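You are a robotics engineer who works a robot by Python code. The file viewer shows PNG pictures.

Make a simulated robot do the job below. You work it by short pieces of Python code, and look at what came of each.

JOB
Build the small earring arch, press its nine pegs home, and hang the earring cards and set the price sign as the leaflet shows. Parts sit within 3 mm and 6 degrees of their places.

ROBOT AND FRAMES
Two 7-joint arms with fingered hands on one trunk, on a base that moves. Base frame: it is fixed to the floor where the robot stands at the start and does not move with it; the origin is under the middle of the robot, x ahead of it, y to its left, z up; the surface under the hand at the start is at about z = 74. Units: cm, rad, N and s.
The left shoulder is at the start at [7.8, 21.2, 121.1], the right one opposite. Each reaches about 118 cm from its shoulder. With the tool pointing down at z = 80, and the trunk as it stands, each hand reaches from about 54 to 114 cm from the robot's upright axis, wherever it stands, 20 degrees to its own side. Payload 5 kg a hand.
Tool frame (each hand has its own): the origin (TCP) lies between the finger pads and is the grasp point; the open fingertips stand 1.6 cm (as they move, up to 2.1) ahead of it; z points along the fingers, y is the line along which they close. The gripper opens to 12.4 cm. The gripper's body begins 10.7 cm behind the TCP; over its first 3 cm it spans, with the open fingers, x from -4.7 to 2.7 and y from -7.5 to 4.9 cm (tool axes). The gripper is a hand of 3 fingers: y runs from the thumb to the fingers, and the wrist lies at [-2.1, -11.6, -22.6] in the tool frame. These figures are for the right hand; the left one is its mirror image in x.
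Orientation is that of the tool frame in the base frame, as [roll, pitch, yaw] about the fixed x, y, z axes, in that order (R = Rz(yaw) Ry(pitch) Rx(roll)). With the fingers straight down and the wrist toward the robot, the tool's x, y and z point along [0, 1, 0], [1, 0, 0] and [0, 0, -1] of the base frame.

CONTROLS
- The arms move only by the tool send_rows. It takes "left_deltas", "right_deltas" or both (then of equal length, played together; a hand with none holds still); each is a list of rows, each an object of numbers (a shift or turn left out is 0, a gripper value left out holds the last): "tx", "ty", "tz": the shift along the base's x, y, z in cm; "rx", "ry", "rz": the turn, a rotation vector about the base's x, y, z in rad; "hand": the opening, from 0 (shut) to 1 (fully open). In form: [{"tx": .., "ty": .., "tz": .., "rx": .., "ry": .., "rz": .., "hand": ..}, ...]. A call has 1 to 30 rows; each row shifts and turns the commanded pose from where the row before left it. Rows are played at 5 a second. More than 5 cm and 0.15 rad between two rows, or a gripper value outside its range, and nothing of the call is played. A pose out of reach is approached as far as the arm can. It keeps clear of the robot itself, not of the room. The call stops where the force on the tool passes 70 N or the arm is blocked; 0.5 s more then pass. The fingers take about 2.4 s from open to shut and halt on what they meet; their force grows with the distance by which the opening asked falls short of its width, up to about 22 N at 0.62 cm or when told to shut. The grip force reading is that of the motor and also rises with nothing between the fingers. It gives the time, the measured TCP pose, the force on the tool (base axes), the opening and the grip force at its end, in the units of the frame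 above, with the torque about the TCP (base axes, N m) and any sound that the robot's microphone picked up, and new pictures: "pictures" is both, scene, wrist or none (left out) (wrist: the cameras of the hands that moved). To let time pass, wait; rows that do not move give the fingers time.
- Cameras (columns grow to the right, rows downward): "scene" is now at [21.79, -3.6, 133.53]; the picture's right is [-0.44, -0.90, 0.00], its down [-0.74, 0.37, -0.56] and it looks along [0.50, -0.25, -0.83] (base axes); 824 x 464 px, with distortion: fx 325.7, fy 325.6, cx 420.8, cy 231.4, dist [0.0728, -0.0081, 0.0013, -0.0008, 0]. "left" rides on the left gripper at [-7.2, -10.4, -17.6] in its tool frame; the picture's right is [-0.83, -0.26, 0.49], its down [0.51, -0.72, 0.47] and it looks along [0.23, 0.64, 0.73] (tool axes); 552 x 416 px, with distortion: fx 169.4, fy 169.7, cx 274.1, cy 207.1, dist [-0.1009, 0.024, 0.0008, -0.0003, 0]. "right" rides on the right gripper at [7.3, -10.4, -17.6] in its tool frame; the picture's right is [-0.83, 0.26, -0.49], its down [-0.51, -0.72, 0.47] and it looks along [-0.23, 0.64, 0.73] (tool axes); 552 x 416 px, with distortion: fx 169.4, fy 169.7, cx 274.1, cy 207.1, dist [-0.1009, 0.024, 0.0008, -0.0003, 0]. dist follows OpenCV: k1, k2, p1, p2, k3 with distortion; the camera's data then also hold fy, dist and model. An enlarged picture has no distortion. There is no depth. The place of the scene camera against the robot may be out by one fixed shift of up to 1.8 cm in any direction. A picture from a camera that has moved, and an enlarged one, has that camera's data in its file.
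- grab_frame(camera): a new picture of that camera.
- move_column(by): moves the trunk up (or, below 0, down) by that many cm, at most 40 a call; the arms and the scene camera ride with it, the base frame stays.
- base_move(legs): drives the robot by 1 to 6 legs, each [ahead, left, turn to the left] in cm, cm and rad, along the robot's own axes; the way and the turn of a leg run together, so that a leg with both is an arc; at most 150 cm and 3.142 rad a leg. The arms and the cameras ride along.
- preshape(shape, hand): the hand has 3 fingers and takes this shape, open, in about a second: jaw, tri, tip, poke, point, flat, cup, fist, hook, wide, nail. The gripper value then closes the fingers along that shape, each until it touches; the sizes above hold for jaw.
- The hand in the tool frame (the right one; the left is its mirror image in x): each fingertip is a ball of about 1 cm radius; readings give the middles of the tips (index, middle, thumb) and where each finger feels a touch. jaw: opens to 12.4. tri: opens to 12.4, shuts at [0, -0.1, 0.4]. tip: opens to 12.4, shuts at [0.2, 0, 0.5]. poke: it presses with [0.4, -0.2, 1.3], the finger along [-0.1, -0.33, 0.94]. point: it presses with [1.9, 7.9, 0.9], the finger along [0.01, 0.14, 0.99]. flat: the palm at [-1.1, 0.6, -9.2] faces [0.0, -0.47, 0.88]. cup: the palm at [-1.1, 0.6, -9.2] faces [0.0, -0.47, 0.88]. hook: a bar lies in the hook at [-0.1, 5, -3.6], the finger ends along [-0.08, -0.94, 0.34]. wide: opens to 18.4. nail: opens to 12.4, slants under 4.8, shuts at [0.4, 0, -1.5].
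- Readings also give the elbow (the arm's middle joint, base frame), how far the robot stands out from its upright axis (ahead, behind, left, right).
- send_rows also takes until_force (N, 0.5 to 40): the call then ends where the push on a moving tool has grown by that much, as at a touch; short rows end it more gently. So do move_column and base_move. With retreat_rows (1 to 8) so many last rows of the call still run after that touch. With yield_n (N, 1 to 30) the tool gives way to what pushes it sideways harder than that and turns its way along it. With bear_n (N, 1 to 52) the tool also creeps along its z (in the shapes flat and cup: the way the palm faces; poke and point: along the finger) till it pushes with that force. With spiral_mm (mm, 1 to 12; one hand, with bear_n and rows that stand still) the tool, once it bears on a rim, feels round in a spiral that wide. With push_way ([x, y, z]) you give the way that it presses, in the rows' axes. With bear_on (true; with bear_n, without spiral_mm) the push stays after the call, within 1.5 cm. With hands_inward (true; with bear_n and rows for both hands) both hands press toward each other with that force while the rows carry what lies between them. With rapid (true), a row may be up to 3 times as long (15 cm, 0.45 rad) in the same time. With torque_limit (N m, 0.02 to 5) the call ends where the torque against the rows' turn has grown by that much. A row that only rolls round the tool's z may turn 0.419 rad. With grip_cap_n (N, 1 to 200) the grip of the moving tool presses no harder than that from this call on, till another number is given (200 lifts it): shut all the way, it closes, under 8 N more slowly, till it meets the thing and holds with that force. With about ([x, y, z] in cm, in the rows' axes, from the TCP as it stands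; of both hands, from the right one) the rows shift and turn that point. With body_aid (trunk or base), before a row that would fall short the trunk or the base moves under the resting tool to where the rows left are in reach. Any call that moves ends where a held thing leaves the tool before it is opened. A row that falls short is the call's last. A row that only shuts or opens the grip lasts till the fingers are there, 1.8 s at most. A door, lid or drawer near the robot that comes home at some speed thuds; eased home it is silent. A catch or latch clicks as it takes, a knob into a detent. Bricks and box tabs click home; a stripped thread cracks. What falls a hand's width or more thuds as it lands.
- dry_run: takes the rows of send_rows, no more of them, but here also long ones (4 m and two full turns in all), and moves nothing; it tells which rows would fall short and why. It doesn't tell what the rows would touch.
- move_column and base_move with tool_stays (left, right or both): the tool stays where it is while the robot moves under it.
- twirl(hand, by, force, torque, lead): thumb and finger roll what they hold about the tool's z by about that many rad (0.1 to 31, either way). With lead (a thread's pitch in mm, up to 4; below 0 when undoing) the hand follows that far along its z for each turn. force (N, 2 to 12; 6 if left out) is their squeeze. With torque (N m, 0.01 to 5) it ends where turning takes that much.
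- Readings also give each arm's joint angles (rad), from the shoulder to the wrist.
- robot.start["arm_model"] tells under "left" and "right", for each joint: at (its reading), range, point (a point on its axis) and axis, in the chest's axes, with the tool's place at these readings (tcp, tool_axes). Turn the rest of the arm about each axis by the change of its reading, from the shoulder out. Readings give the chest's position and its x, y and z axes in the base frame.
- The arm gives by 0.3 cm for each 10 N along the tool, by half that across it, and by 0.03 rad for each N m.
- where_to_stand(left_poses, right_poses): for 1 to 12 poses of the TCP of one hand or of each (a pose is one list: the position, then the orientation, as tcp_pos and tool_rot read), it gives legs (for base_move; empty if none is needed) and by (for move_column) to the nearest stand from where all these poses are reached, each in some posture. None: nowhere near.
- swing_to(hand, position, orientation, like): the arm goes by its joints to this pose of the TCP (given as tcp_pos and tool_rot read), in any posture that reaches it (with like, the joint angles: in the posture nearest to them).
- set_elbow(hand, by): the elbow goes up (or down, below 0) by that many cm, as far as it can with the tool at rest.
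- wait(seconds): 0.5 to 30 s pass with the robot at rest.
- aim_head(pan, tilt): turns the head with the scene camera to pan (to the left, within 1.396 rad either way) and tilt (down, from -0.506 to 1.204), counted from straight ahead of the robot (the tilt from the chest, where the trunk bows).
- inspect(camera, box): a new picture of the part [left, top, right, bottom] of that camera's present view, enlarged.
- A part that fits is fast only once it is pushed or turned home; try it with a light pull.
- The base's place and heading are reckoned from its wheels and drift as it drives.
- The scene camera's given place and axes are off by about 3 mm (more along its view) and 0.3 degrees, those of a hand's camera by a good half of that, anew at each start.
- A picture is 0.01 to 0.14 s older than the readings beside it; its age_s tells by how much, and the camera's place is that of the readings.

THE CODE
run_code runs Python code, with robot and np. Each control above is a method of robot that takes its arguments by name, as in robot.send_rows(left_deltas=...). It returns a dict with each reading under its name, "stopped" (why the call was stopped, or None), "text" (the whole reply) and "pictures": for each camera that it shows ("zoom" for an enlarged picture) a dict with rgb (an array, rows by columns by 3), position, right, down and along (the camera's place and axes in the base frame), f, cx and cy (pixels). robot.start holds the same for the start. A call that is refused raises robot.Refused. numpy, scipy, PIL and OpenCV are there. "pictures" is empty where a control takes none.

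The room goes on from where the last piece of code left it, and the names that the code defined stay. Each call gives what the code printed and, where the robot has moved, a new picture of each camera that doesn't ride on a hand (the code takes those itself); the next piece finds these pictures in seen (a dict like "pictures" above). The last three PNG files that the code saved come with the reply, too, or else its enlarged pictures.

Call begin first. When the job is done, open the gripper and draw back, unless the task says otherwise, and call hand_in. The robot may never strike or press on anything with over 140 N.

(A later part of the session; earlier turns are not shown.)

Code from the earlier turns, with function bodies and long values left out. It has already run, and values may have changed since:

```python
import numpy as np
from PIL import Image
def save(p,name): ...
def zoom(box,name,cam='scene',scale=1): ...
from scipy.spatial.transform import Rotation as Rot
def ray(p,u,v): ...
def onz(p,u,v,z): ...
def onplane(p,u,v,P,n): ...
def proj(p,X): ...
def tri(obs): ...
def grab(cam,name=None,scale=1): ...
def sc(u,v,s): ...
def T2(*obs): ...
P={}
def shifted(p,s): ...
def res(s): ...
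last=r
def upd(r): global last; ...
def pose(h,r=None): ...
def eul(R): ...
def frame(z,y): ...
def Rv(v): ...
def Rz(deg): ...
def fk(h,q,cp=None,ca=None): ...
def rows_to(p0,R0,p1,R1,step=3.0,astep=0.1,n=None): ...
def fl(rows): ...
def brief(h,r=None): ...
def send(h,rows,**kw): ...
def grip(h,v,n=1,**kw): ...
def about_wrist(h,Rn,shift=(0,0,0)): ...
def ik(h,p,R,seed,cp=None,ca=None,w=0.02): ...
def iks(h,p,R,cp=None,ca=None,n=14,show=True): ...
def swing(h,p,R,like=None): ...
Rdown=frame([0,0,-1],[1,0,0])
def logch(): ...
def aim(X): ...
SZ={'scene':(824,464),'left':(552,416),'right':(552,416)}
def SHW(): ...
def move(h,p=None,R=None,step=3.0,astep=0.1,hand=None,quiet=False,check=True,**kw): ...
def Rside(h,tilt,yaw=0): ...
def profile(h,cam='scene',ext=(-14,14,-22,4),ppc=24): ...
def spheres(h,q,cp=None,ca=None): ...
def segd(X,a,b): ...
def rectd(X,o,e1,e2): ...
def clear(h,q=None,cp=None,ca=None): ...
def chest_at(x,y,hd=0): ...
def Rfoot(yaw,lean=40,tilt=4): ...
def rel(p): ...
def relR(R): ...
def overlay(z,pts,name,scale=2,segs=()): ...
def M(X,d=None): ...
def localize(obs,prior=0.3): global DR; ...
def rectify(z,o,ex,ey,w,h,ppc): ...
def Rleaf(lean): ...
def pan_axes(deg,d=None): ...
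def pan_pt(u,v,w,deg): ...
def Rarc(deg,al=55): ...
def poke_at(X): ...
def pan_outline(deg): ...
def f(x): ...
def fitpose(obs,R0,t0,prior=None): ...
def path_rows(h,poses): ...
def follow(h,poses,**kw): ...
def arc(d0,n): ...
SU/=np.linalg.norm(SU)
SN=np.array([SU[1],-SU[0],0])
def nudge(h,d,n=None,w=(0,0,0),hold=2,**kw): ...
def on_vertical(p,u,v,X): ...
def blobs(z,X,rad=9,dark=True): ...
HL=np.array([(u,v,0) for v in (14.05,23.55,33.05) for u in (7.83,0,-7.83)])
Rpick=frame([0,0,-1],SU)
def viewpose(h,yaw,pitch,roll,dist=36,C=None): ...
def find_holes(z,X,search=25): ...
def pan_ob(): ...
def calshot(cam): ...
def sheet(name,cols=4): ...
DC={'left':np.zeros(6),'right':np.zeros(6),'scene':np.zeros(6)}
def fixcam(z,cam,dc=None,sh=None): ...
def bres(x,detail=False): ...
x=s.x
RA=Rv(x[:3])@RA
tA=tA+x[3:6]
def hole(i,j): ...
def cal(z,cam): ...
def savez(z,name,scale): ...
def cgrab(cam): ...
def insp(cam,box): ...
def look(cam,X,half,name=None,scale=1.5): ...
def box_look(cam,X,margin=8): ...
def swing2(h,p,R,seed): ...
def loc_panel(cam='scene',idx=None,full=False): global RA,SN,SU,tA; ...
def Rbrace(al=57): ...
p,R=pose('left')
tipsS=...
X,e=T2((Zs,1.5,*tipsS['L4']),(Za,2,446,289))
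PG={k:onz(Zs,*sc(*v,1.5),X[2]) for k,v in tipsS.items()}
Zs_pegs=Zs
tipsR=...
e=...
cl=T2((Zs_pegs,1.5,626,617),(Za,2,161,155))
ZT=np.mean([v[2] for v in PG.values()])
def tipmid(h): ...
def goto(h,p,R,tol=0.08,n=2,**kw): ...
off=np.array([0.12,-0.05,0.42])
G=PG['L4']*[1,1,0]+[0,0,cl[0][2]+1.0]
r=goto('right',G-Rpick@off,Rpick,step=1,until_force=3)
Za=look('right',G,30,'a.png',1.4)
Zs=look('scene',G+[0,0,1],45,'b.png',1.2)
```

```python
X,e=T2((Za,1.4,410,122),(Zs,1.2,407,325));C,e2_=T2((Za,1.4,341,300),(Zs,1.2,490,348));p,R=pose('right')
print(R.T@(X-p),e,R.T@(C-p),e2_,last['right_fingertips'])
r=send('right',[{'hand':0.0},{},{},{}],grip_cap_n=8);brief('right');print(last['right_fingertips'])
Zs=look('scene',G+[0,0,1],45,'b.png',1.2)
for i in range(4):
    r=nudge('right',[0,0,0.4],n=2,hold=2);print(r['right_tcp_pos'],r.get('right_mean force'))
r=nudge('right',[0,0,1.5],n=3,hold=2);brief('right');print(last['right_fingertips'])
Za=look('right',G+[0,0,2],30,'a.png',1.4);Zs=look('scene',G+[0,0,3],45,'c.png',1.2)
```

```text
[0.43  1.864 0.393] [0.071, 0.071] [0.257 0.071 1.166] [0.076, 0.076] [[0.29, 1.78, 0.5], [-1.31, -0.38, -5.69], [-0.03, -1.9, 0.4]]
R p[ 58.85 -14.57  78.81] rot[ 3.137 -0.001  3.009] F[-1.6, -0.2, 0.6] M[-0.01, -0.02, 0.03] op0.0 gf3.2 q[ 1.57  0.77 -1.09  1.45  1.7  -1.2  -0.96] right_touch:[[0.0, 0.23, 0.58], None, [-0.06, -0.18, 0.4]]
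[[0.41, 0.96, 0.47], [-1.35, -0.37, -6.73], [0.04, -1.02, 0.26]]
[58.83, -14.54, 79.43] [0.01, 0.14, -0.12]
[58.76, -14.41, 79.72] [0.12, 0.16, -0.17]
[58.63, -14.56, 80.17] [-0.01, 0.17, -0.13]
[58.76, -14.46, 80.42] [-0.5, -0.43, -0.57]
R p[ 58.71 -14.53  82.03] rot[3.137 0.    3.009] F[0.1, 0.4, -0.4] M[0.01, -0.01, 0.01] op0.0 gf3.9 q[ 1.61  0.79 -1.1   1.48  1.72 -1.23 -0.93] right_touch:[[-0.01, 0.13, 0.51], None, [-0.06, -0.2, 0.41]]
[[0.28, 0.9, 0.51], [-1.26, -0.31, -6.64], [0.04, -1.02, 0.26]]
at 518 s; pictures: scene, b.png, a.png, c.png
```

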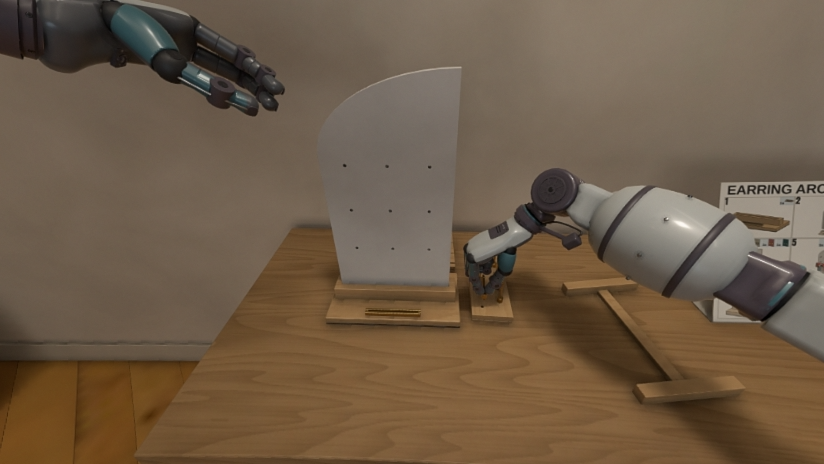

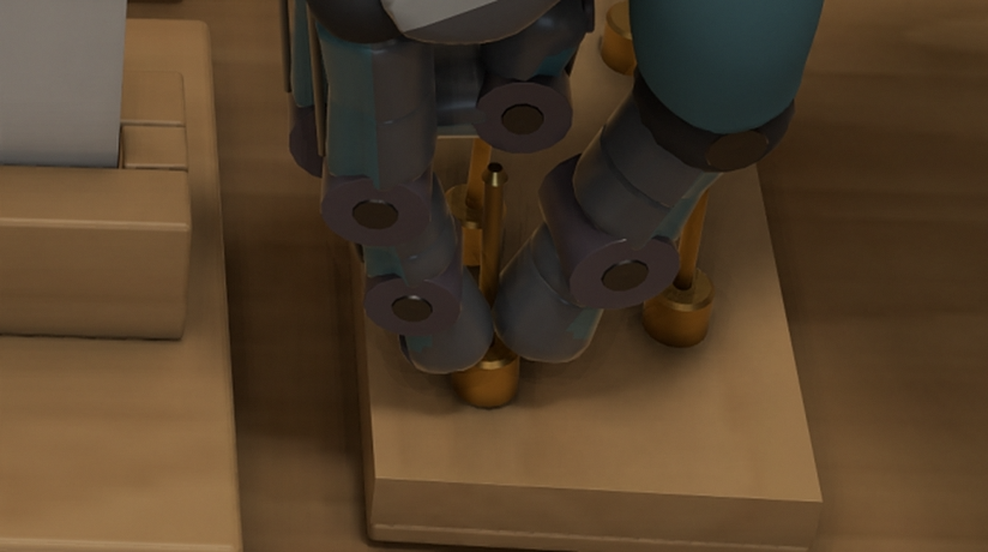

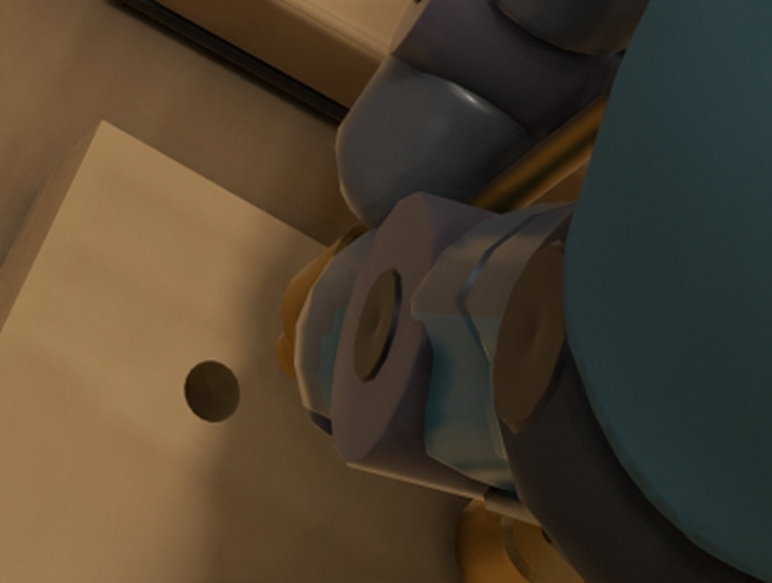

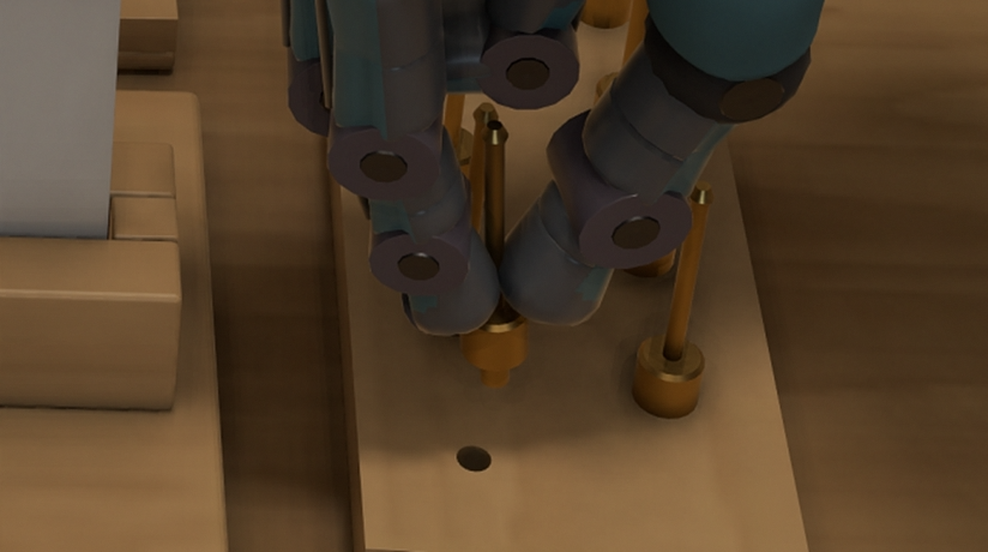

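```python
Rins=frame(SN,SU)
move('right',(54,-17,92),Rpick,quiet=True)
pre=hole(0,2)-SN*11
t=robot.dry_run(right_deltas=fl(rows_to(*pose('right'),pre,Rins,3,0.1)))['text'];print(t)
o=iks('right',pre,Rins,show=8)
```

```text
every row is in reach
right fingertips at the last pose, as now bent (base frame): [[53.0, -0.1, 89.9], [45.6, -0.4, 91.5], [52.6, -2.0, 90.2]]
 m0.30 [ 0.64  0.43 -0.47  2.21  0.09 -0.51 -1.22] elb [ -4. -34.  75.] wr [28. -9. 93.]
 m0.30 [ 0.69  0.51 -0.54  2.21 -0.03 -0.51 -1.04] elb [ -2. -37.  77.] wr [28. -9. 93.]
 m0.30 [ 0.89  0.71 -0.81  2.21 -0.38 -0.57 -0.5 ] elb [  4. -45.  84.] wr [28. -9. 93.]
 m0.30 [ 0.96  0.76 -0.91  2.21 -0.45 -0.6  -0.37] elb [  5. -47.  86.] wr [28. -9. 93.]
 m0.30 [ 0.99  0.78 -0.94  2.21 -0.48 -0.61 -0.32] elb [  6. -47.  87.] wr [28. -9. 93.]
 m0.30 [ 1.28  0.87 -1.28  2.21 -0.63 -0.74 -0.  ] elb [ 11. -50.  95.] wr [28. -9. 93.]
 m0.30 [ 1.2   0.85 -1.19  2.21 -0.6  -0.7  -0.08] elb [ 10. -50.  93.] wr [28. -9. 93.]
 m0.14 [ 0.92  0.74 -0.86  2.21  2.73  0.58  2.71] elb [  4. -46.  85.] wr [28. -9. 93.]
at 519 s; pictures: scene
```

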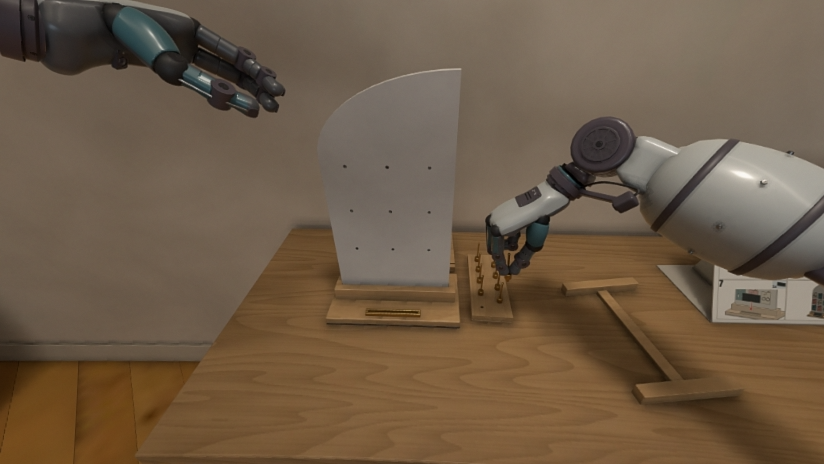

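```python
r=send('right',[{'hand':0.0},{},{}],grip_cap_n=15);brief('right');print(last['right_fingertips'])
move('right',pre,Rins,step=3,astep=0.08);print(clear('right'),last['right_elbow'])
Rb=Rbrace();Gb=RA@[0.3,42,0.6]+tA-Rb[:,2]*0.4-RA[:,2]*0.3
move('left',Gb-Rb[:,2]*9,Rb,quiet=True);move('left',Gb,Rb,step=1.5,until_force=3)
goto('right',hole(0,2)-SN*5,Rins);brief('right')
aim(hole(1,1)-SN*3)
p,R=pose('right');X=p+R[:,2]*1.5
Zs=look('scene',X,50,'a.png',1.5);Zb=look('left',X,40,'b.png',2)
```

```text
R p[ 53.88 -16.98  92.13] rot[-3.135  0.     3.018] F[0.5, -0.1, -1.4] M[0.01, 0.01, -0.01] op0.0 gf6.9 q[ 1.67  0.91 -1.03  1.66  1.78 -1.32 -0.81] right_touch:[[-0.05, 0.12, 0.43], None, [-0.07, -0.13, 0.38]]
[[0.34, 0.81, 0.57], [-1.29, -0.32, -6.98], [-0.03, -1.02, 0.41]]
R p[52.16 -1.   90.33] rot[0.338 1.569 0.207] F[-0.6, 0.5, -0.7] M[0.0, 0.01, -0.02] op0.0 gf15.0 q[ 0.97  0.76 -0.91  2.21 -0.46 -0.6  -0.36] heard:thud
{'leaf': (45.5, 'fore27'), 'wall': (43.5, 'pip'), 'table': (6.5, 'cam'), 'panel': (13.3, 'pip')} [5.38, -46.46, 85.96]
L p[ 64.2    5.94 118.5 ] rot[3.133 0.997 1.427] F[-0.3, -1.4, -0.7] M[0.01, 0.01, 0.01] op4.47 gf0.1 q[ 2.15  0.82 -1.4   1.68 -1.38  0.64 -2.1 ]
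R p[57.99 -1.86 90.46] rot[1.171 1.568 1.029] F[0.0, 0.3, 0.9] M[0.02, 0.01, -0.01] op0.0 gf15.0 q[ 1.06  0.74 -0.92  2.09 -0.4  -0.54 -0.35]
at 533 s; pictures: scene, a.png, b.png
```

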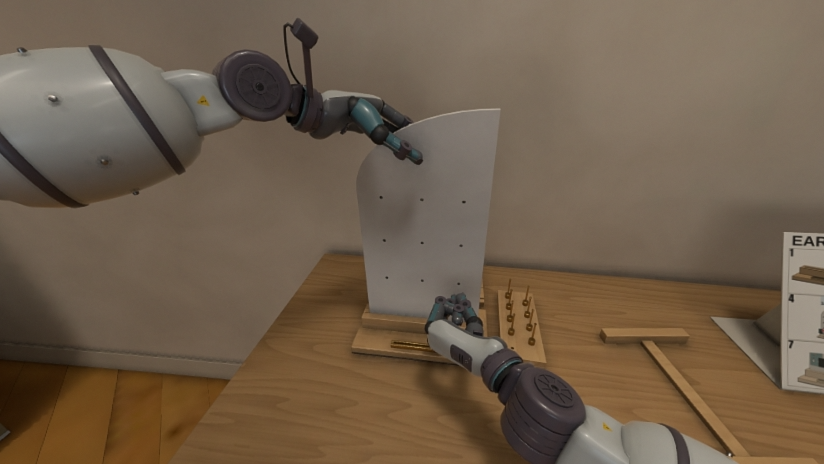

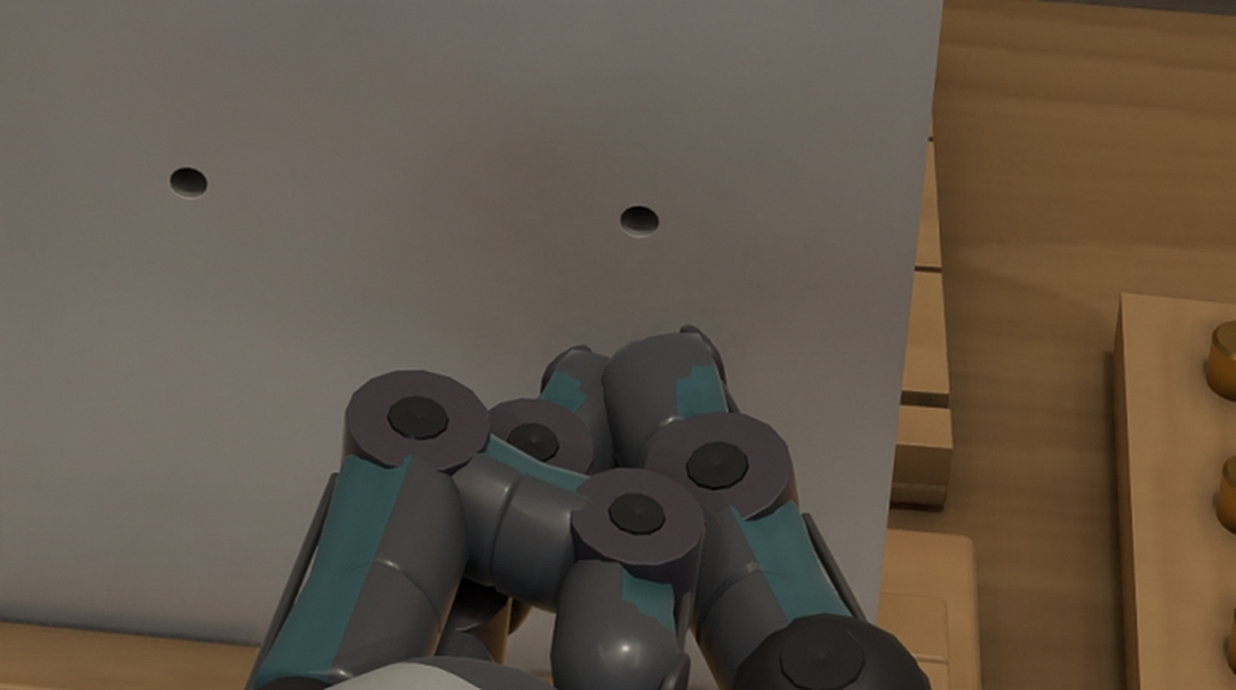

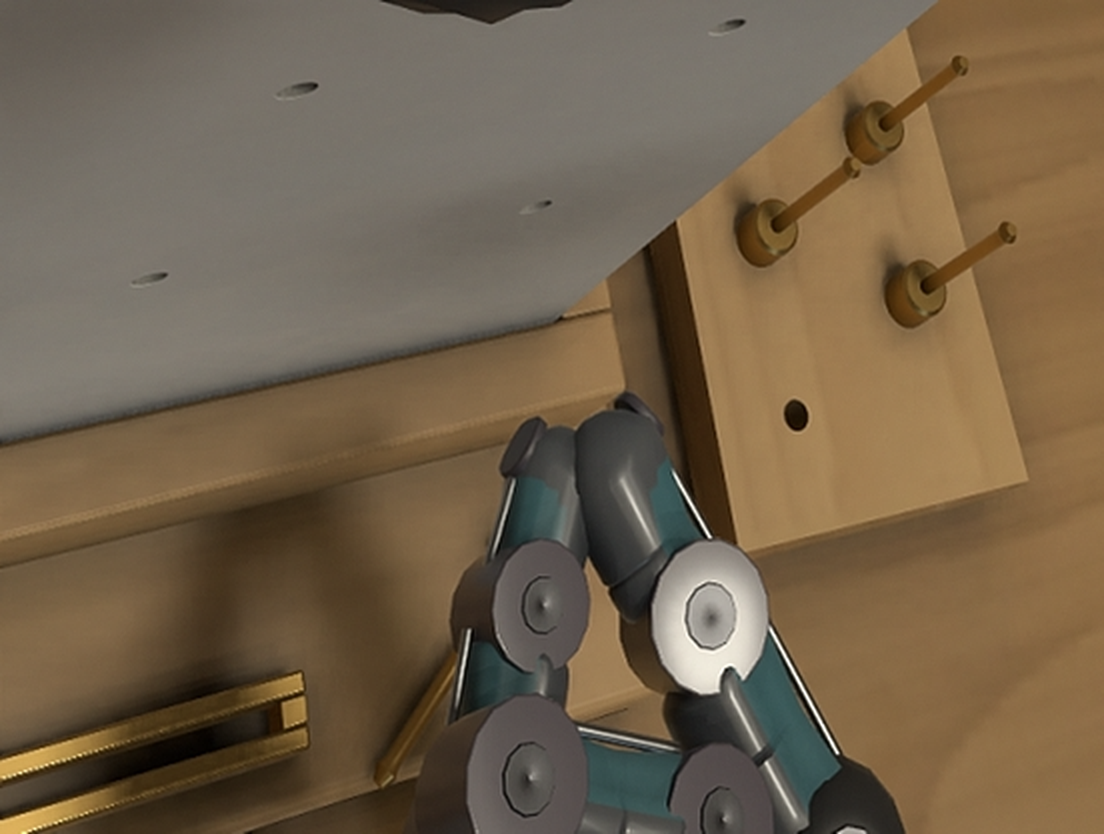

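```python
grip('right',0.13,2)
move('right',(48,-22,94),frame(SN*0.7+[0,0,-0.7],SU))
Zs=look('scene',(57,-4,77),68,'a.png',1.5);Zb=look('left',(57,-4,77),40,'b.png',2)
```

```text
R p[ 48.   -22.04  93.96] rot[3.138 0.785 3.008] F[0.0, -0.4, -0.9] M[0.0, 0.04, 0.02] op1.8 gf0.1 q[ 1.57  1.36 -1.15  2.24  1.19 -0.6  -0.75]
at 536 s; pictures: scene, a.png, b.png
```

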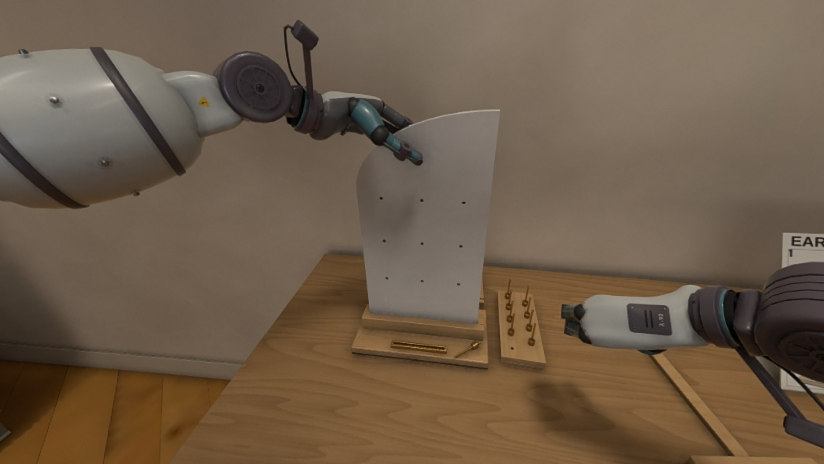

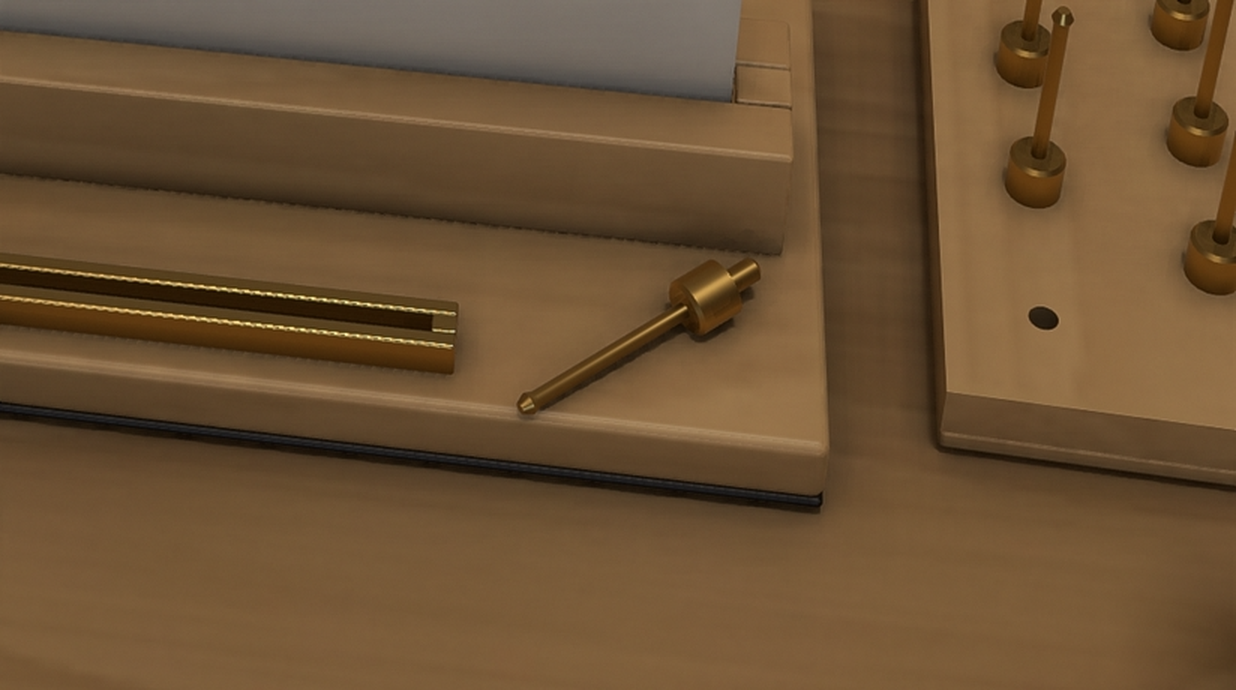

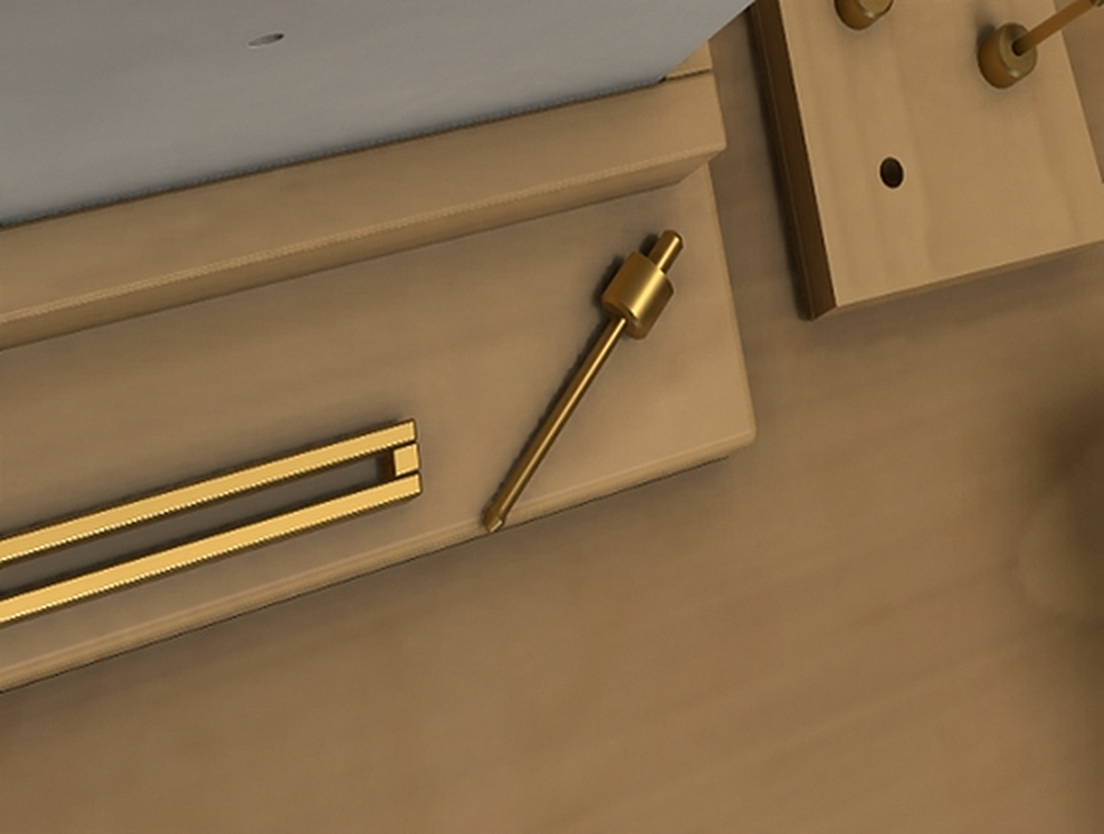

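```python
pts={'stub':((755,266),(673,235)),'colF':((728,277),(651,268)),'colB':((688,312),(624,320)),'tip':((524,405),(491,527))}
LP={}
for k,(a,b) in pts.items(): LP[k],e=T2((Zs,1.5,*a),(Zb,2,*b));print(k,LP[k].round(2),e)
print([np.linalg.norm(LP[a]-LP[b]).round(2) for a,b in [('stub','colF'),('colF','colB'),('colB','tip')]])
upd(robot.preshape(shape='tri',hand='right'))
for v,cap in [(0.3,8),(0.15,8),(0.08,8),(0.03,8),(0.0,4),(0.0,10),(0,200)]:
    r=send('right',[{'hand':v},{},{},{},{},{}],grip_cap_n=cap);print(v,cap,r['right_opening'],r['right_fingertips'],r['right_grip_force'])
```

```text
stub [59.12 -7.5  77.54] [0.008, 0.008]
colF [58.69 -6.73 77.61] [0.059, 0.059]
colB [57.94 -5.76 77.31] [0.019, 0.019]
tip [55.46 -1.64 77.03] [0.011, 0.011]
[np.float64(0.89), np.float64(1.26), np.float64(4.81)]
0.3 8 3.73 [[1.27, 2.88, 0.57], [-1.3, 2.81, 0.45], [0.01, -3.04, 0.37]] 0.1
0.15 8 2.02 [[1.2, 1.88, 0.49], [-1.32, 1.88, 0.44], [0.02, -2.04, 0.36]] 0.0
0.08 8 0.88 [[1.25, 1.51, 0.42], [-1.32, 1.35, 0.47], [-0.02, -1.55, 0.4]] 0.0
0.03 8 0.45 [[1.26, 1.08, 0.5], [-1.34, 1.2, 0.51], [0.04, -1.33, 0.36]] 0.2
0.0 4 0.01 [[1.15, 0.5, 0.44], [-1.23, 0.63, 0.46], [0.05, -0.7, 0.32]] 4.2
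0.0 10 0.01 [[1.15, 0.5, 0.44], [-1.37, 0.4, 0.36], [-0.01, -0.61, 0.33]] 10.3
0 200 0.01 [[1.32, 0.34, 0.54], [-1.13, 0.32, 0.4], [0.01, -0.53, 0.31]] 21.5
at 551 s; pictures: scene
```

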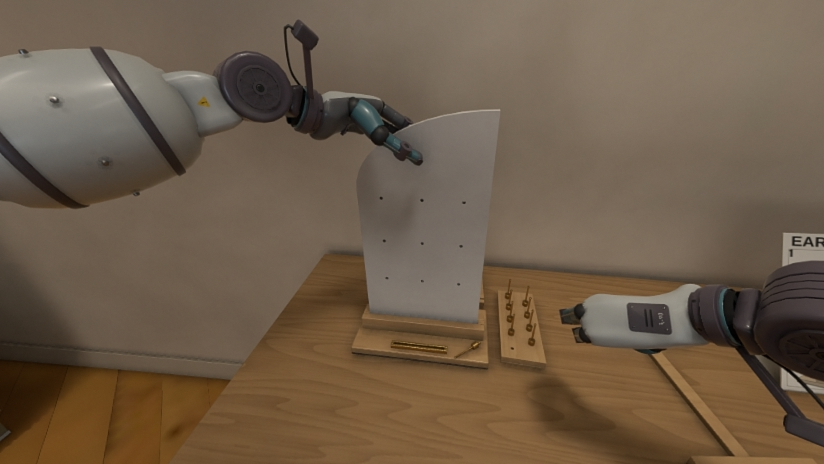

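```python
Rpk=Rz(22.6)@Rdown
offT=np.array([-0.02,0.2,0])
def hover_peg(k):
    G=PG[k]*[1,1,0]
    T=G-Rpk@offT
    p,R=pose('right')
    if np.linalg.norm(p[:2]-T[:2])>9 or p[2]<85:
        follow('right',[((52,-19,94),frame(SN*0.5+[0,0,-0.86],SU+SN*0.5)),(T+[0,0,88],Rpk)]) if p[1]>-12 else move('right',T+[0,0,88],Rpk,quiet=True)
    goto('right',T+[0,0,85],Rpk)
    goto('right',T+[0,0,79.4],Rpk,step=1.2,until_force=3)
    return T
r=send('right',[{'hand':0.18},{},{}],grip_cap_n=8)
T=hover_peg('L0');brief('right');print(clear('right'),last['right_fingertips'])
r=send('right',[{'tz':-0.25}]*8,until_force=2.5);brief('right')
aim((66,-10,88))
Zs=look('scene',T+[0,0,78.5],45,'a.png',1.2);Za=look('right',T+[0,0,77.5],30,'b.png',1.4)
```

```text
R p[ 75.06 -17.37  79.41] rot[-3.136  0.005  1.968] F[-0.1, -0.1, 0.9] M[0.01, -0.01, 0.04] op2.19 gf0.1 q[ 1.65  0.64 -1.11  1.25  1.09 -0.97  0.13]
{'leaf': (30.5, 'fore18'), 'wall': (9.8, 'pip'), 'table': (7.1, 'pip'), 'panel': (4.8, 'cam')} [[1.12, 2.08, 0.53], [-1.19, 2.07, 0.47], [0.04, -2.15, 0.36]]
R p[ 75.12 -17.48  77.84] rot[-3.136  0.005  1.966] F[0.9, 1.0, 0.5] M[0.01, -0.03, 0.0] op2.21 gf0.1 q[ 1.63  0.63 -1.11  1.24  1.08 -0.95  0.13] STOP:stopped in row 8 (right hand): the force on the tool changed by as much as was asked; the commanded pose now lies on the row's line, as far along as the tool got
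at 564 s; pictures: scene, a.png, b.png
```

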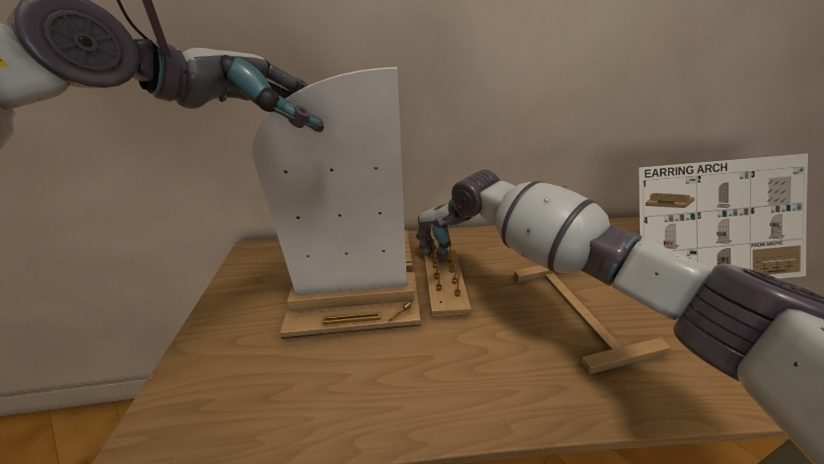

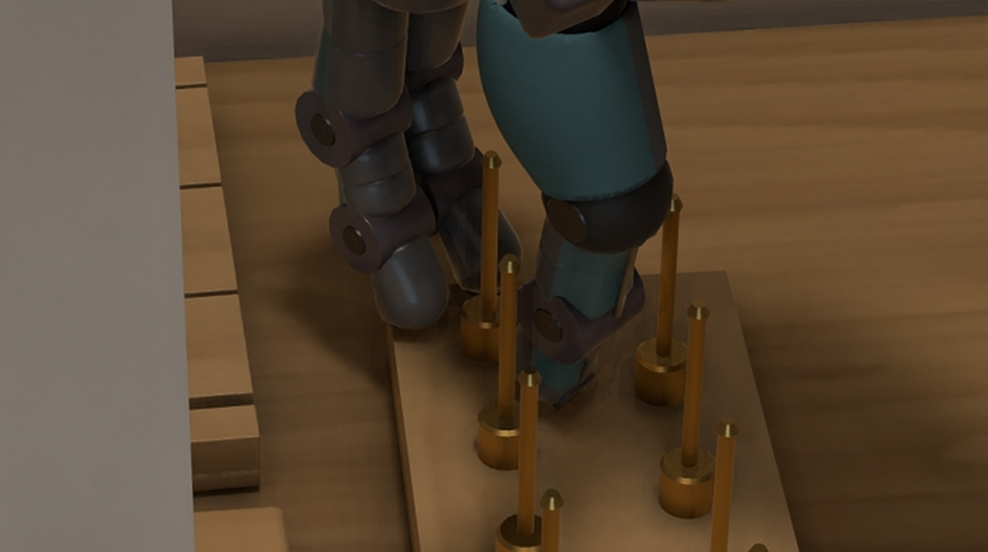

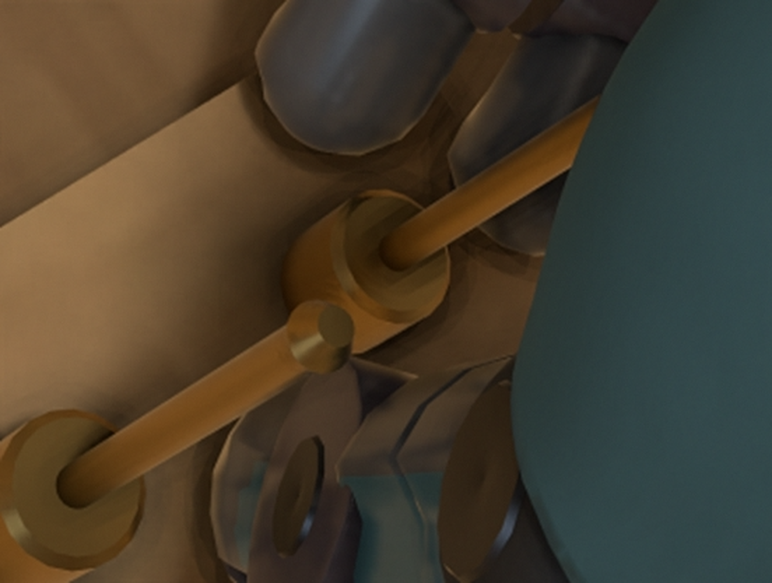

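```python
r=send('right',[{}]*5,bear_n=5);brief('right')
r=send('right',[{'hand':0.0},{},{},{},{},{}],bear_n=5,grip_cap_n=10);brief('right');print(last['right_fingertips'])
r=nudge('right',[0,0,1.6],n=6);brief('right');print(last['right_fingertips'])
r=nudge('right',[0,0,6.5],n=5);brief('right')
p,R=pose('right')
Z1=look('scene',p,40)
r=upd(robot.wait(seconds=6));brief('right');print(last['right_fingertips'])
Z2=look('scene',p,40)
Image.fromarray(np.vstack([Z1['rgb'],Z2['rgb']])).save('a.png')
Za=look('right',p+R[:,2],30,'b.png',1.4)
```

```text
R p[ 75.13 -17.45  77.81] rot[-3.136  0.004  1.966] F[-0.6, -0.3, 5.4] M[-0.01, 0.11, -0.01] op2.25 gf0.1 q[ 1.63  0.63 -1.11  1.24  1.08 -0.95  0.13] right_touch:[[1.27, 2.22, 1.67], None, [0.48, -2.69, 1.63]]
R p[ 75.12 -17.4   77.88] rot[-3.141  0.006  1.965] F[1.5, -0.2, 4.2] M[0.09, -0.07, 0.0] op0.3 gf10.4 q[ 1.63  0.63 -1.11  1.24  1.08 -0.95  0.13] right_touch:[[0.65, 0.85, 1.03], [-0.6, 0.47, 0.51], [0.01, -0.38, 0.51]]
[[1.28, 0.98, 0.53], [-1.35, 0.74, 0.29], [-0.15, -1.19, 0.3]]
R p[ 75.06 -17.62  79.12] rot[-3.138  0.006  1.965] F[0.1, -0.1, 3.1] M[0.05, -0.02, -0.01] op0.03 gf9.7 q[ 1.64  0.64 -1.1   1.25  1.08 -0.97  0.13] right_touch:[[0.6, 0.45, 0.84], [-0.75, 0.65, 1.14], [0.1, -0.1, 0.58]]
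[[1.25, 0.57, 0.38], [-1.32, 0.71, 0.42], [0.06, -0.74, 0.1]]
R p[ 75.22 -17.37  84.53] rot[-3.137  0.006  1.965] F[0.0, 0.0, -0.5] M[-0.01, 0.0, -0.02] op0.03 gf8.9 q[ 1.7   0.65 -1.09  1.29  1.1  -1.04  0.15] STOP:stopped in row 6 (right hand): the held thing left the tool; the commanded pose is now the measured one
R p[ 75.17 -17.33  84.53] rot[-3.137  0.006  1.965] F[0.8, 0.3, -0.1] M[-0.01, -0.03, 0.0] op0.03 gf10.0 q[ 1.7   0.65 -1.09  1.29  1.1  -1.04  0.15]
[[1.15, 0.38, 0.29], [-1.33, 0.48, 0.41], [-0.06, -0.55, 0.24]]
at 577 s; pictures: scene, a.png, b.png
```

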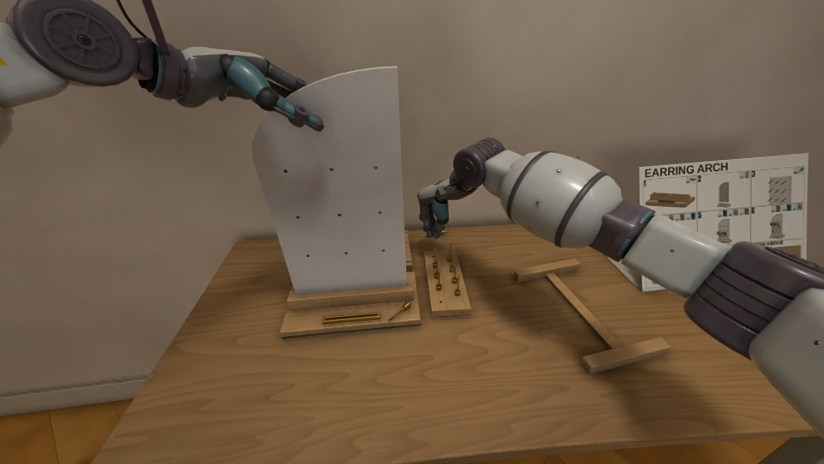

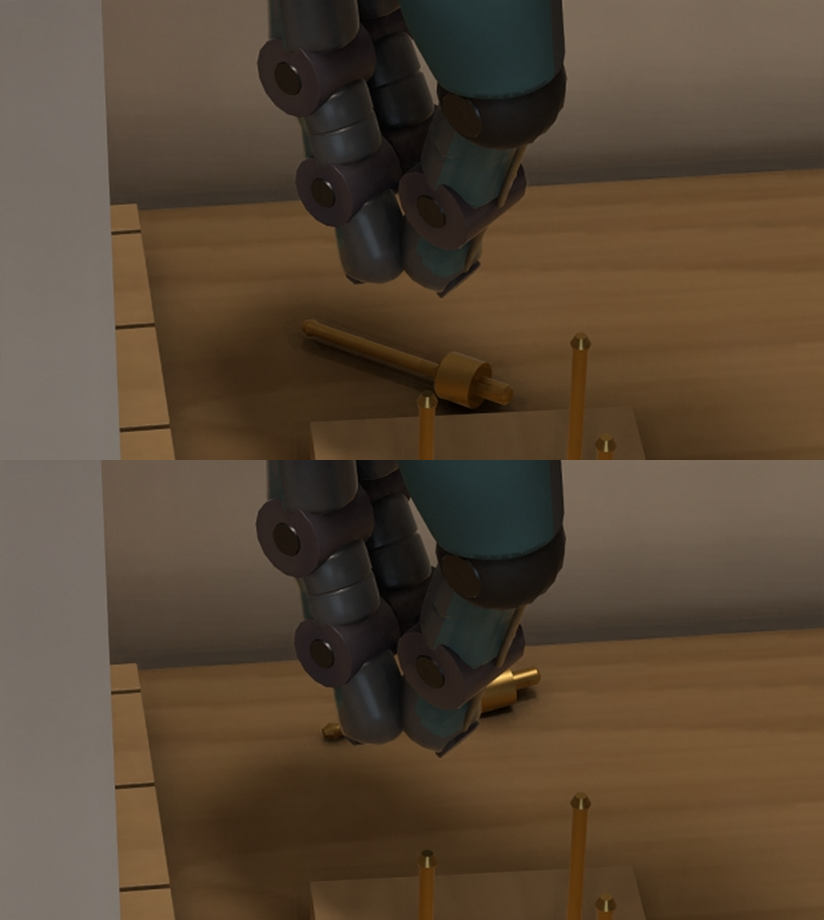

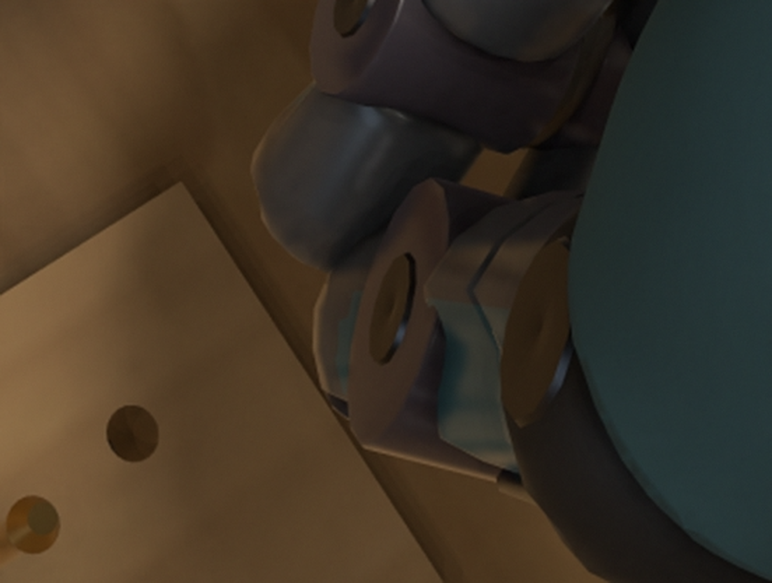

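```python
move('right',(72,-20,92),Rpk,quiet=True)
Z1=look('scene',(84,-18,74),60)
r=upd(robot.wait(seconds=1.5))
Z2=look('scene',(84,-18,74),60)
Image.fromarray(np.vstack([Z1['rgb'],Z2['rgb']])).save('a.png')
Za=look('right',(84,-18,74),70,'b.png',1.4)
```

```text
at 579 s; pictures: scene, a.png, b.png
```

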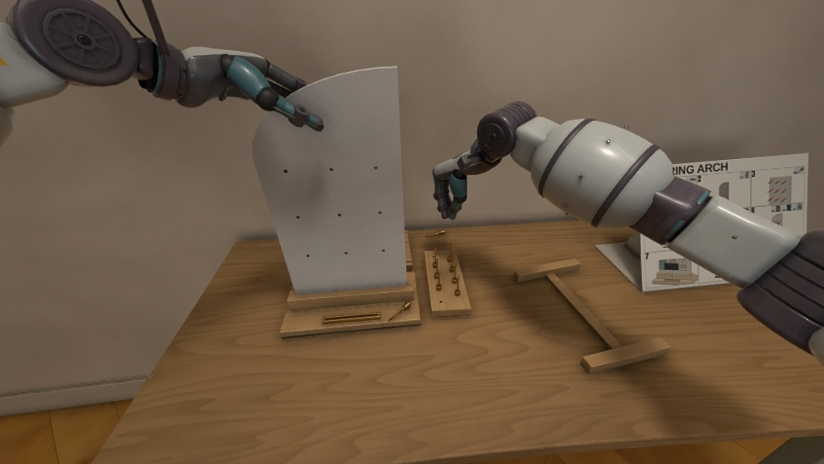

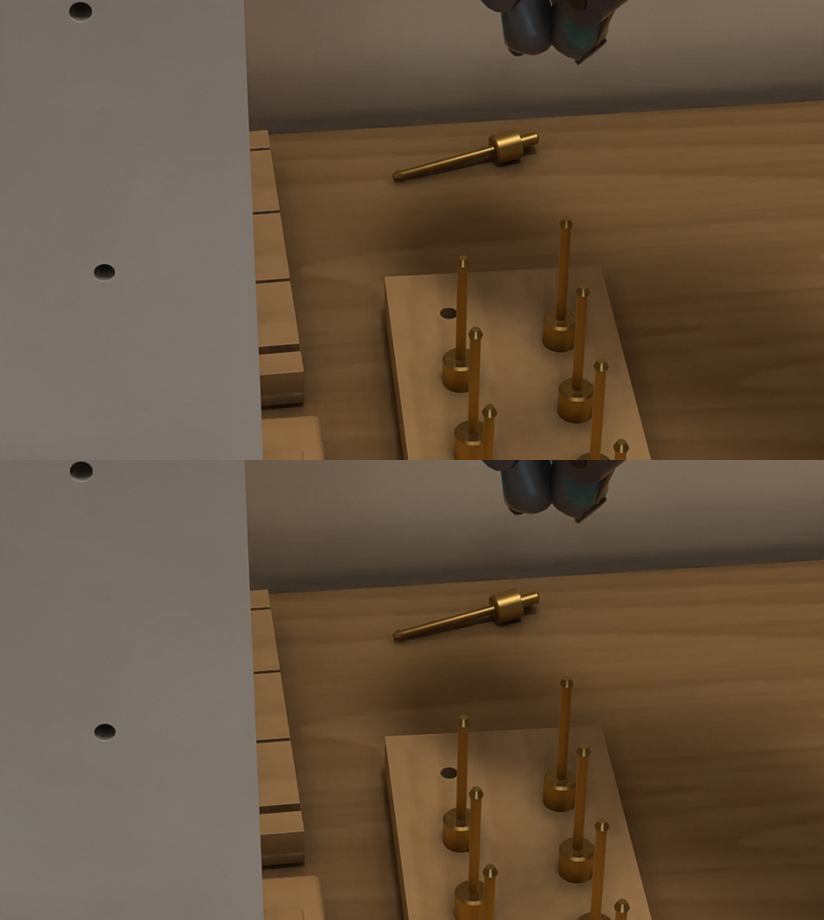

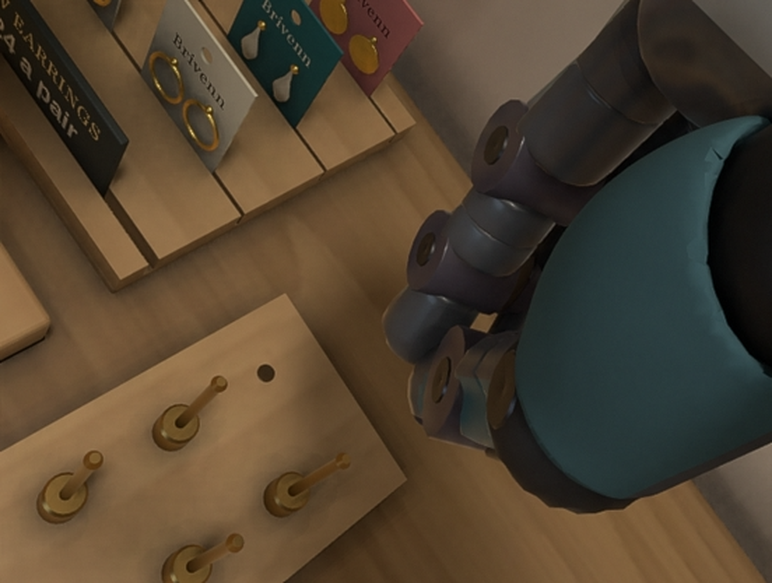

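```python
LP2={'colmid':onz(Z2,508,146,74.7),'tip':onz(Z2,398,176,74.3),'stub':onz(Z2,536,138,74.8)};print(LP2)
upd(robot.preshape(shape='nail',hand='right'))
for v in [0.11,0.19]:
    r=send('right',[{'hand':v},{},{}],grip_cap_n=5);print(r['right_opening'],r['right_fingertips'])
def Rpeg(k): return Rz(-9.4+(65 if k[0]=='R' else 100))@Rdown
offN=np.array([0.4,0.0,0])
k='R0';Rk=Rpeg(k);T=PG[k]*[1,1,0]-Rk@offN
move('right',T+[0,0,88],Rk,quiet=True)
goto('right',T+[0,0,83],Rk)
goto('right',T+[0,0,77.2],Rk,step=1.0,until_force=3);brief('right');print(clear('right'))
Zs=look('scene',T+[0,0,78.5],45,'a.png',1.2);Za=look('right',T+[0,0,77.5],30,'b.png',1.4)
```

```text
{'colmid': array([ 88.164, -23.688,  74.7  ]), 'tip': array([ 87.623, -18.341,  74.3  ]), 'stub': array([ 88.337, -25.08 ,  74.8  ])}
1.5 [[0.48, 1.7, -1.43], [-1.31, -0.42, -5.62], [0.39, -1.89, -1.72]]
2.29 [[0.4, 2.15, -1.38], [-1.31, -0.42, -5.62], [0.38, -2.21, -1.71]]
  off by [0.3  0.36 0.23]
R p[ 72.94 -21.33  77.21] rot[ 3.138 -0.002  2.54 ] F[0.8, 0.1, -0.2] M[0.01, 0.04, 0.02] op2.31 gf0.0 q[ 1.61  0.62 -0.99  1.05  1.53 -1.1  -0.78]
{'leaf': (24.5, 'fore15'), 'wall': (13.6, 'pip'), 'table': (4.8, 'pip'), 'panel': (13.3, 'knuck')}
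at 590 s; pictures: scene, a.png, b.png
```

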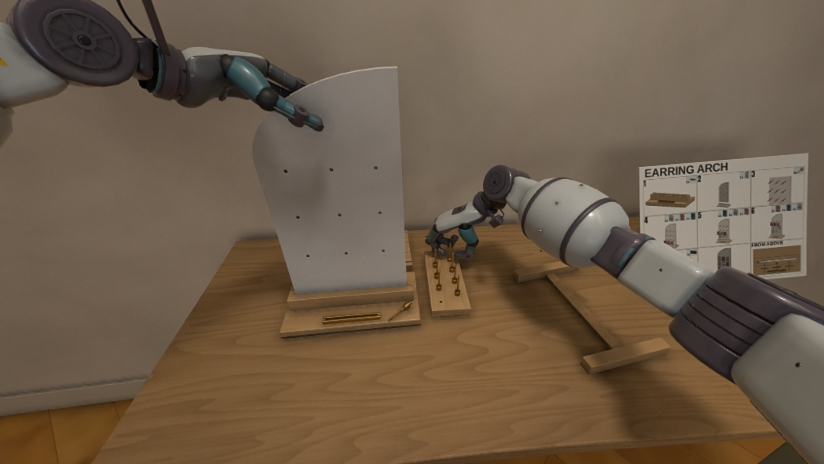

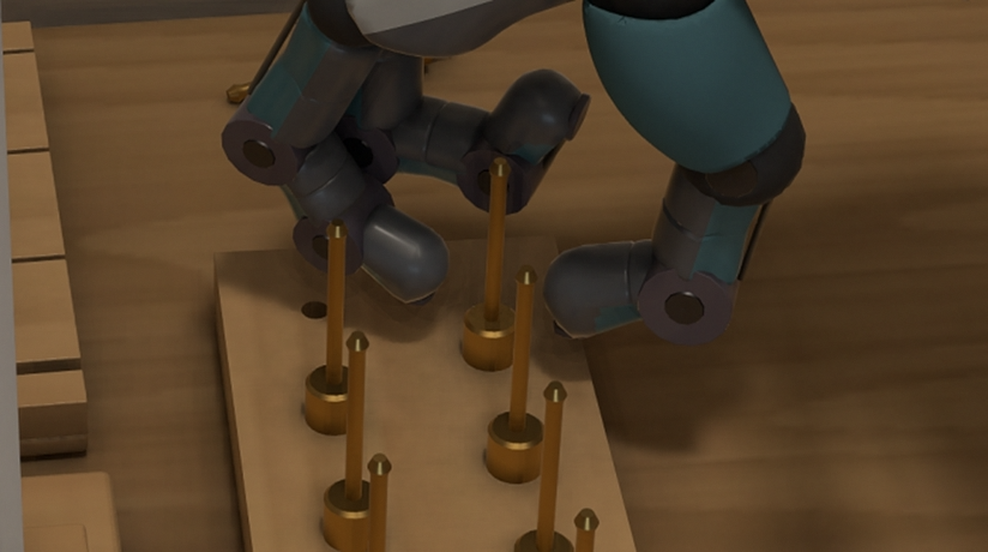

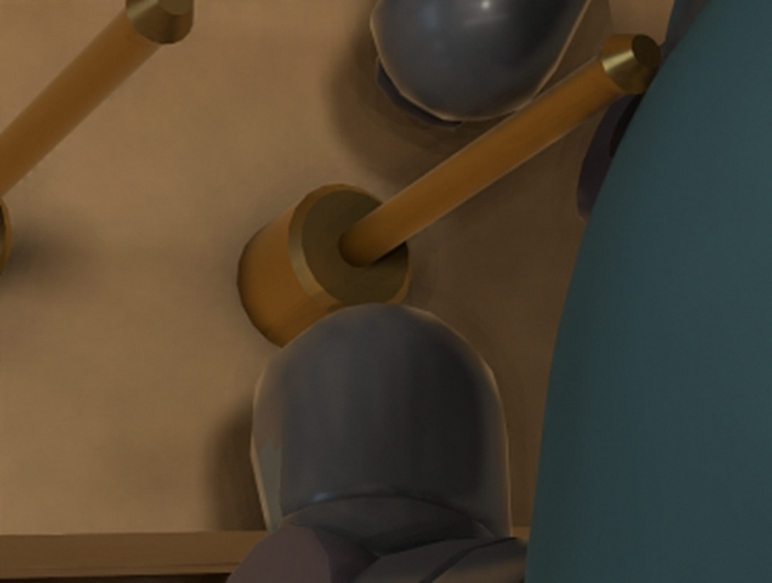

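```python
p,R=pose('right')
for nm,a,b in [('thumb',(381,428),(590,293)),('index',(470,22),(405,258)),('collar',(357,248),(491,318)),('tip',(629,64),(499,168))]:
    X,e=T2((Za,1.4,*a),(Zs,1.2,*b));print(nm,(R.T@(X-p)).round(2),e,X.round(2))
print(last['right_fingertips'],PG['R0'])
```

```text
thumb [ 0.49 -2.35 -1.83] [0.177, 0.177] [ 71.21 -23.    79.04]
index [ 0.59  2.26 -1.58] [0.03, 0.03] [ 73.73 -19.14  78.8 ]
collar [ 0.58  0.02 -0.37] [0.107, 0.107] [ 72.47 -20.98  77.58]
tip [ 0.64  0.01 -5.05] [0.062, 0.062] [ 72.41 -20.99  82.26]
[[0.4, 2.15, -1.38], [-1.31, -0.42, -5.62], [0.38, -2.21, -1.71]] [ 72.597 -21.061  82.099]
at 590 s; pictures: none, as the robot has not moved
```

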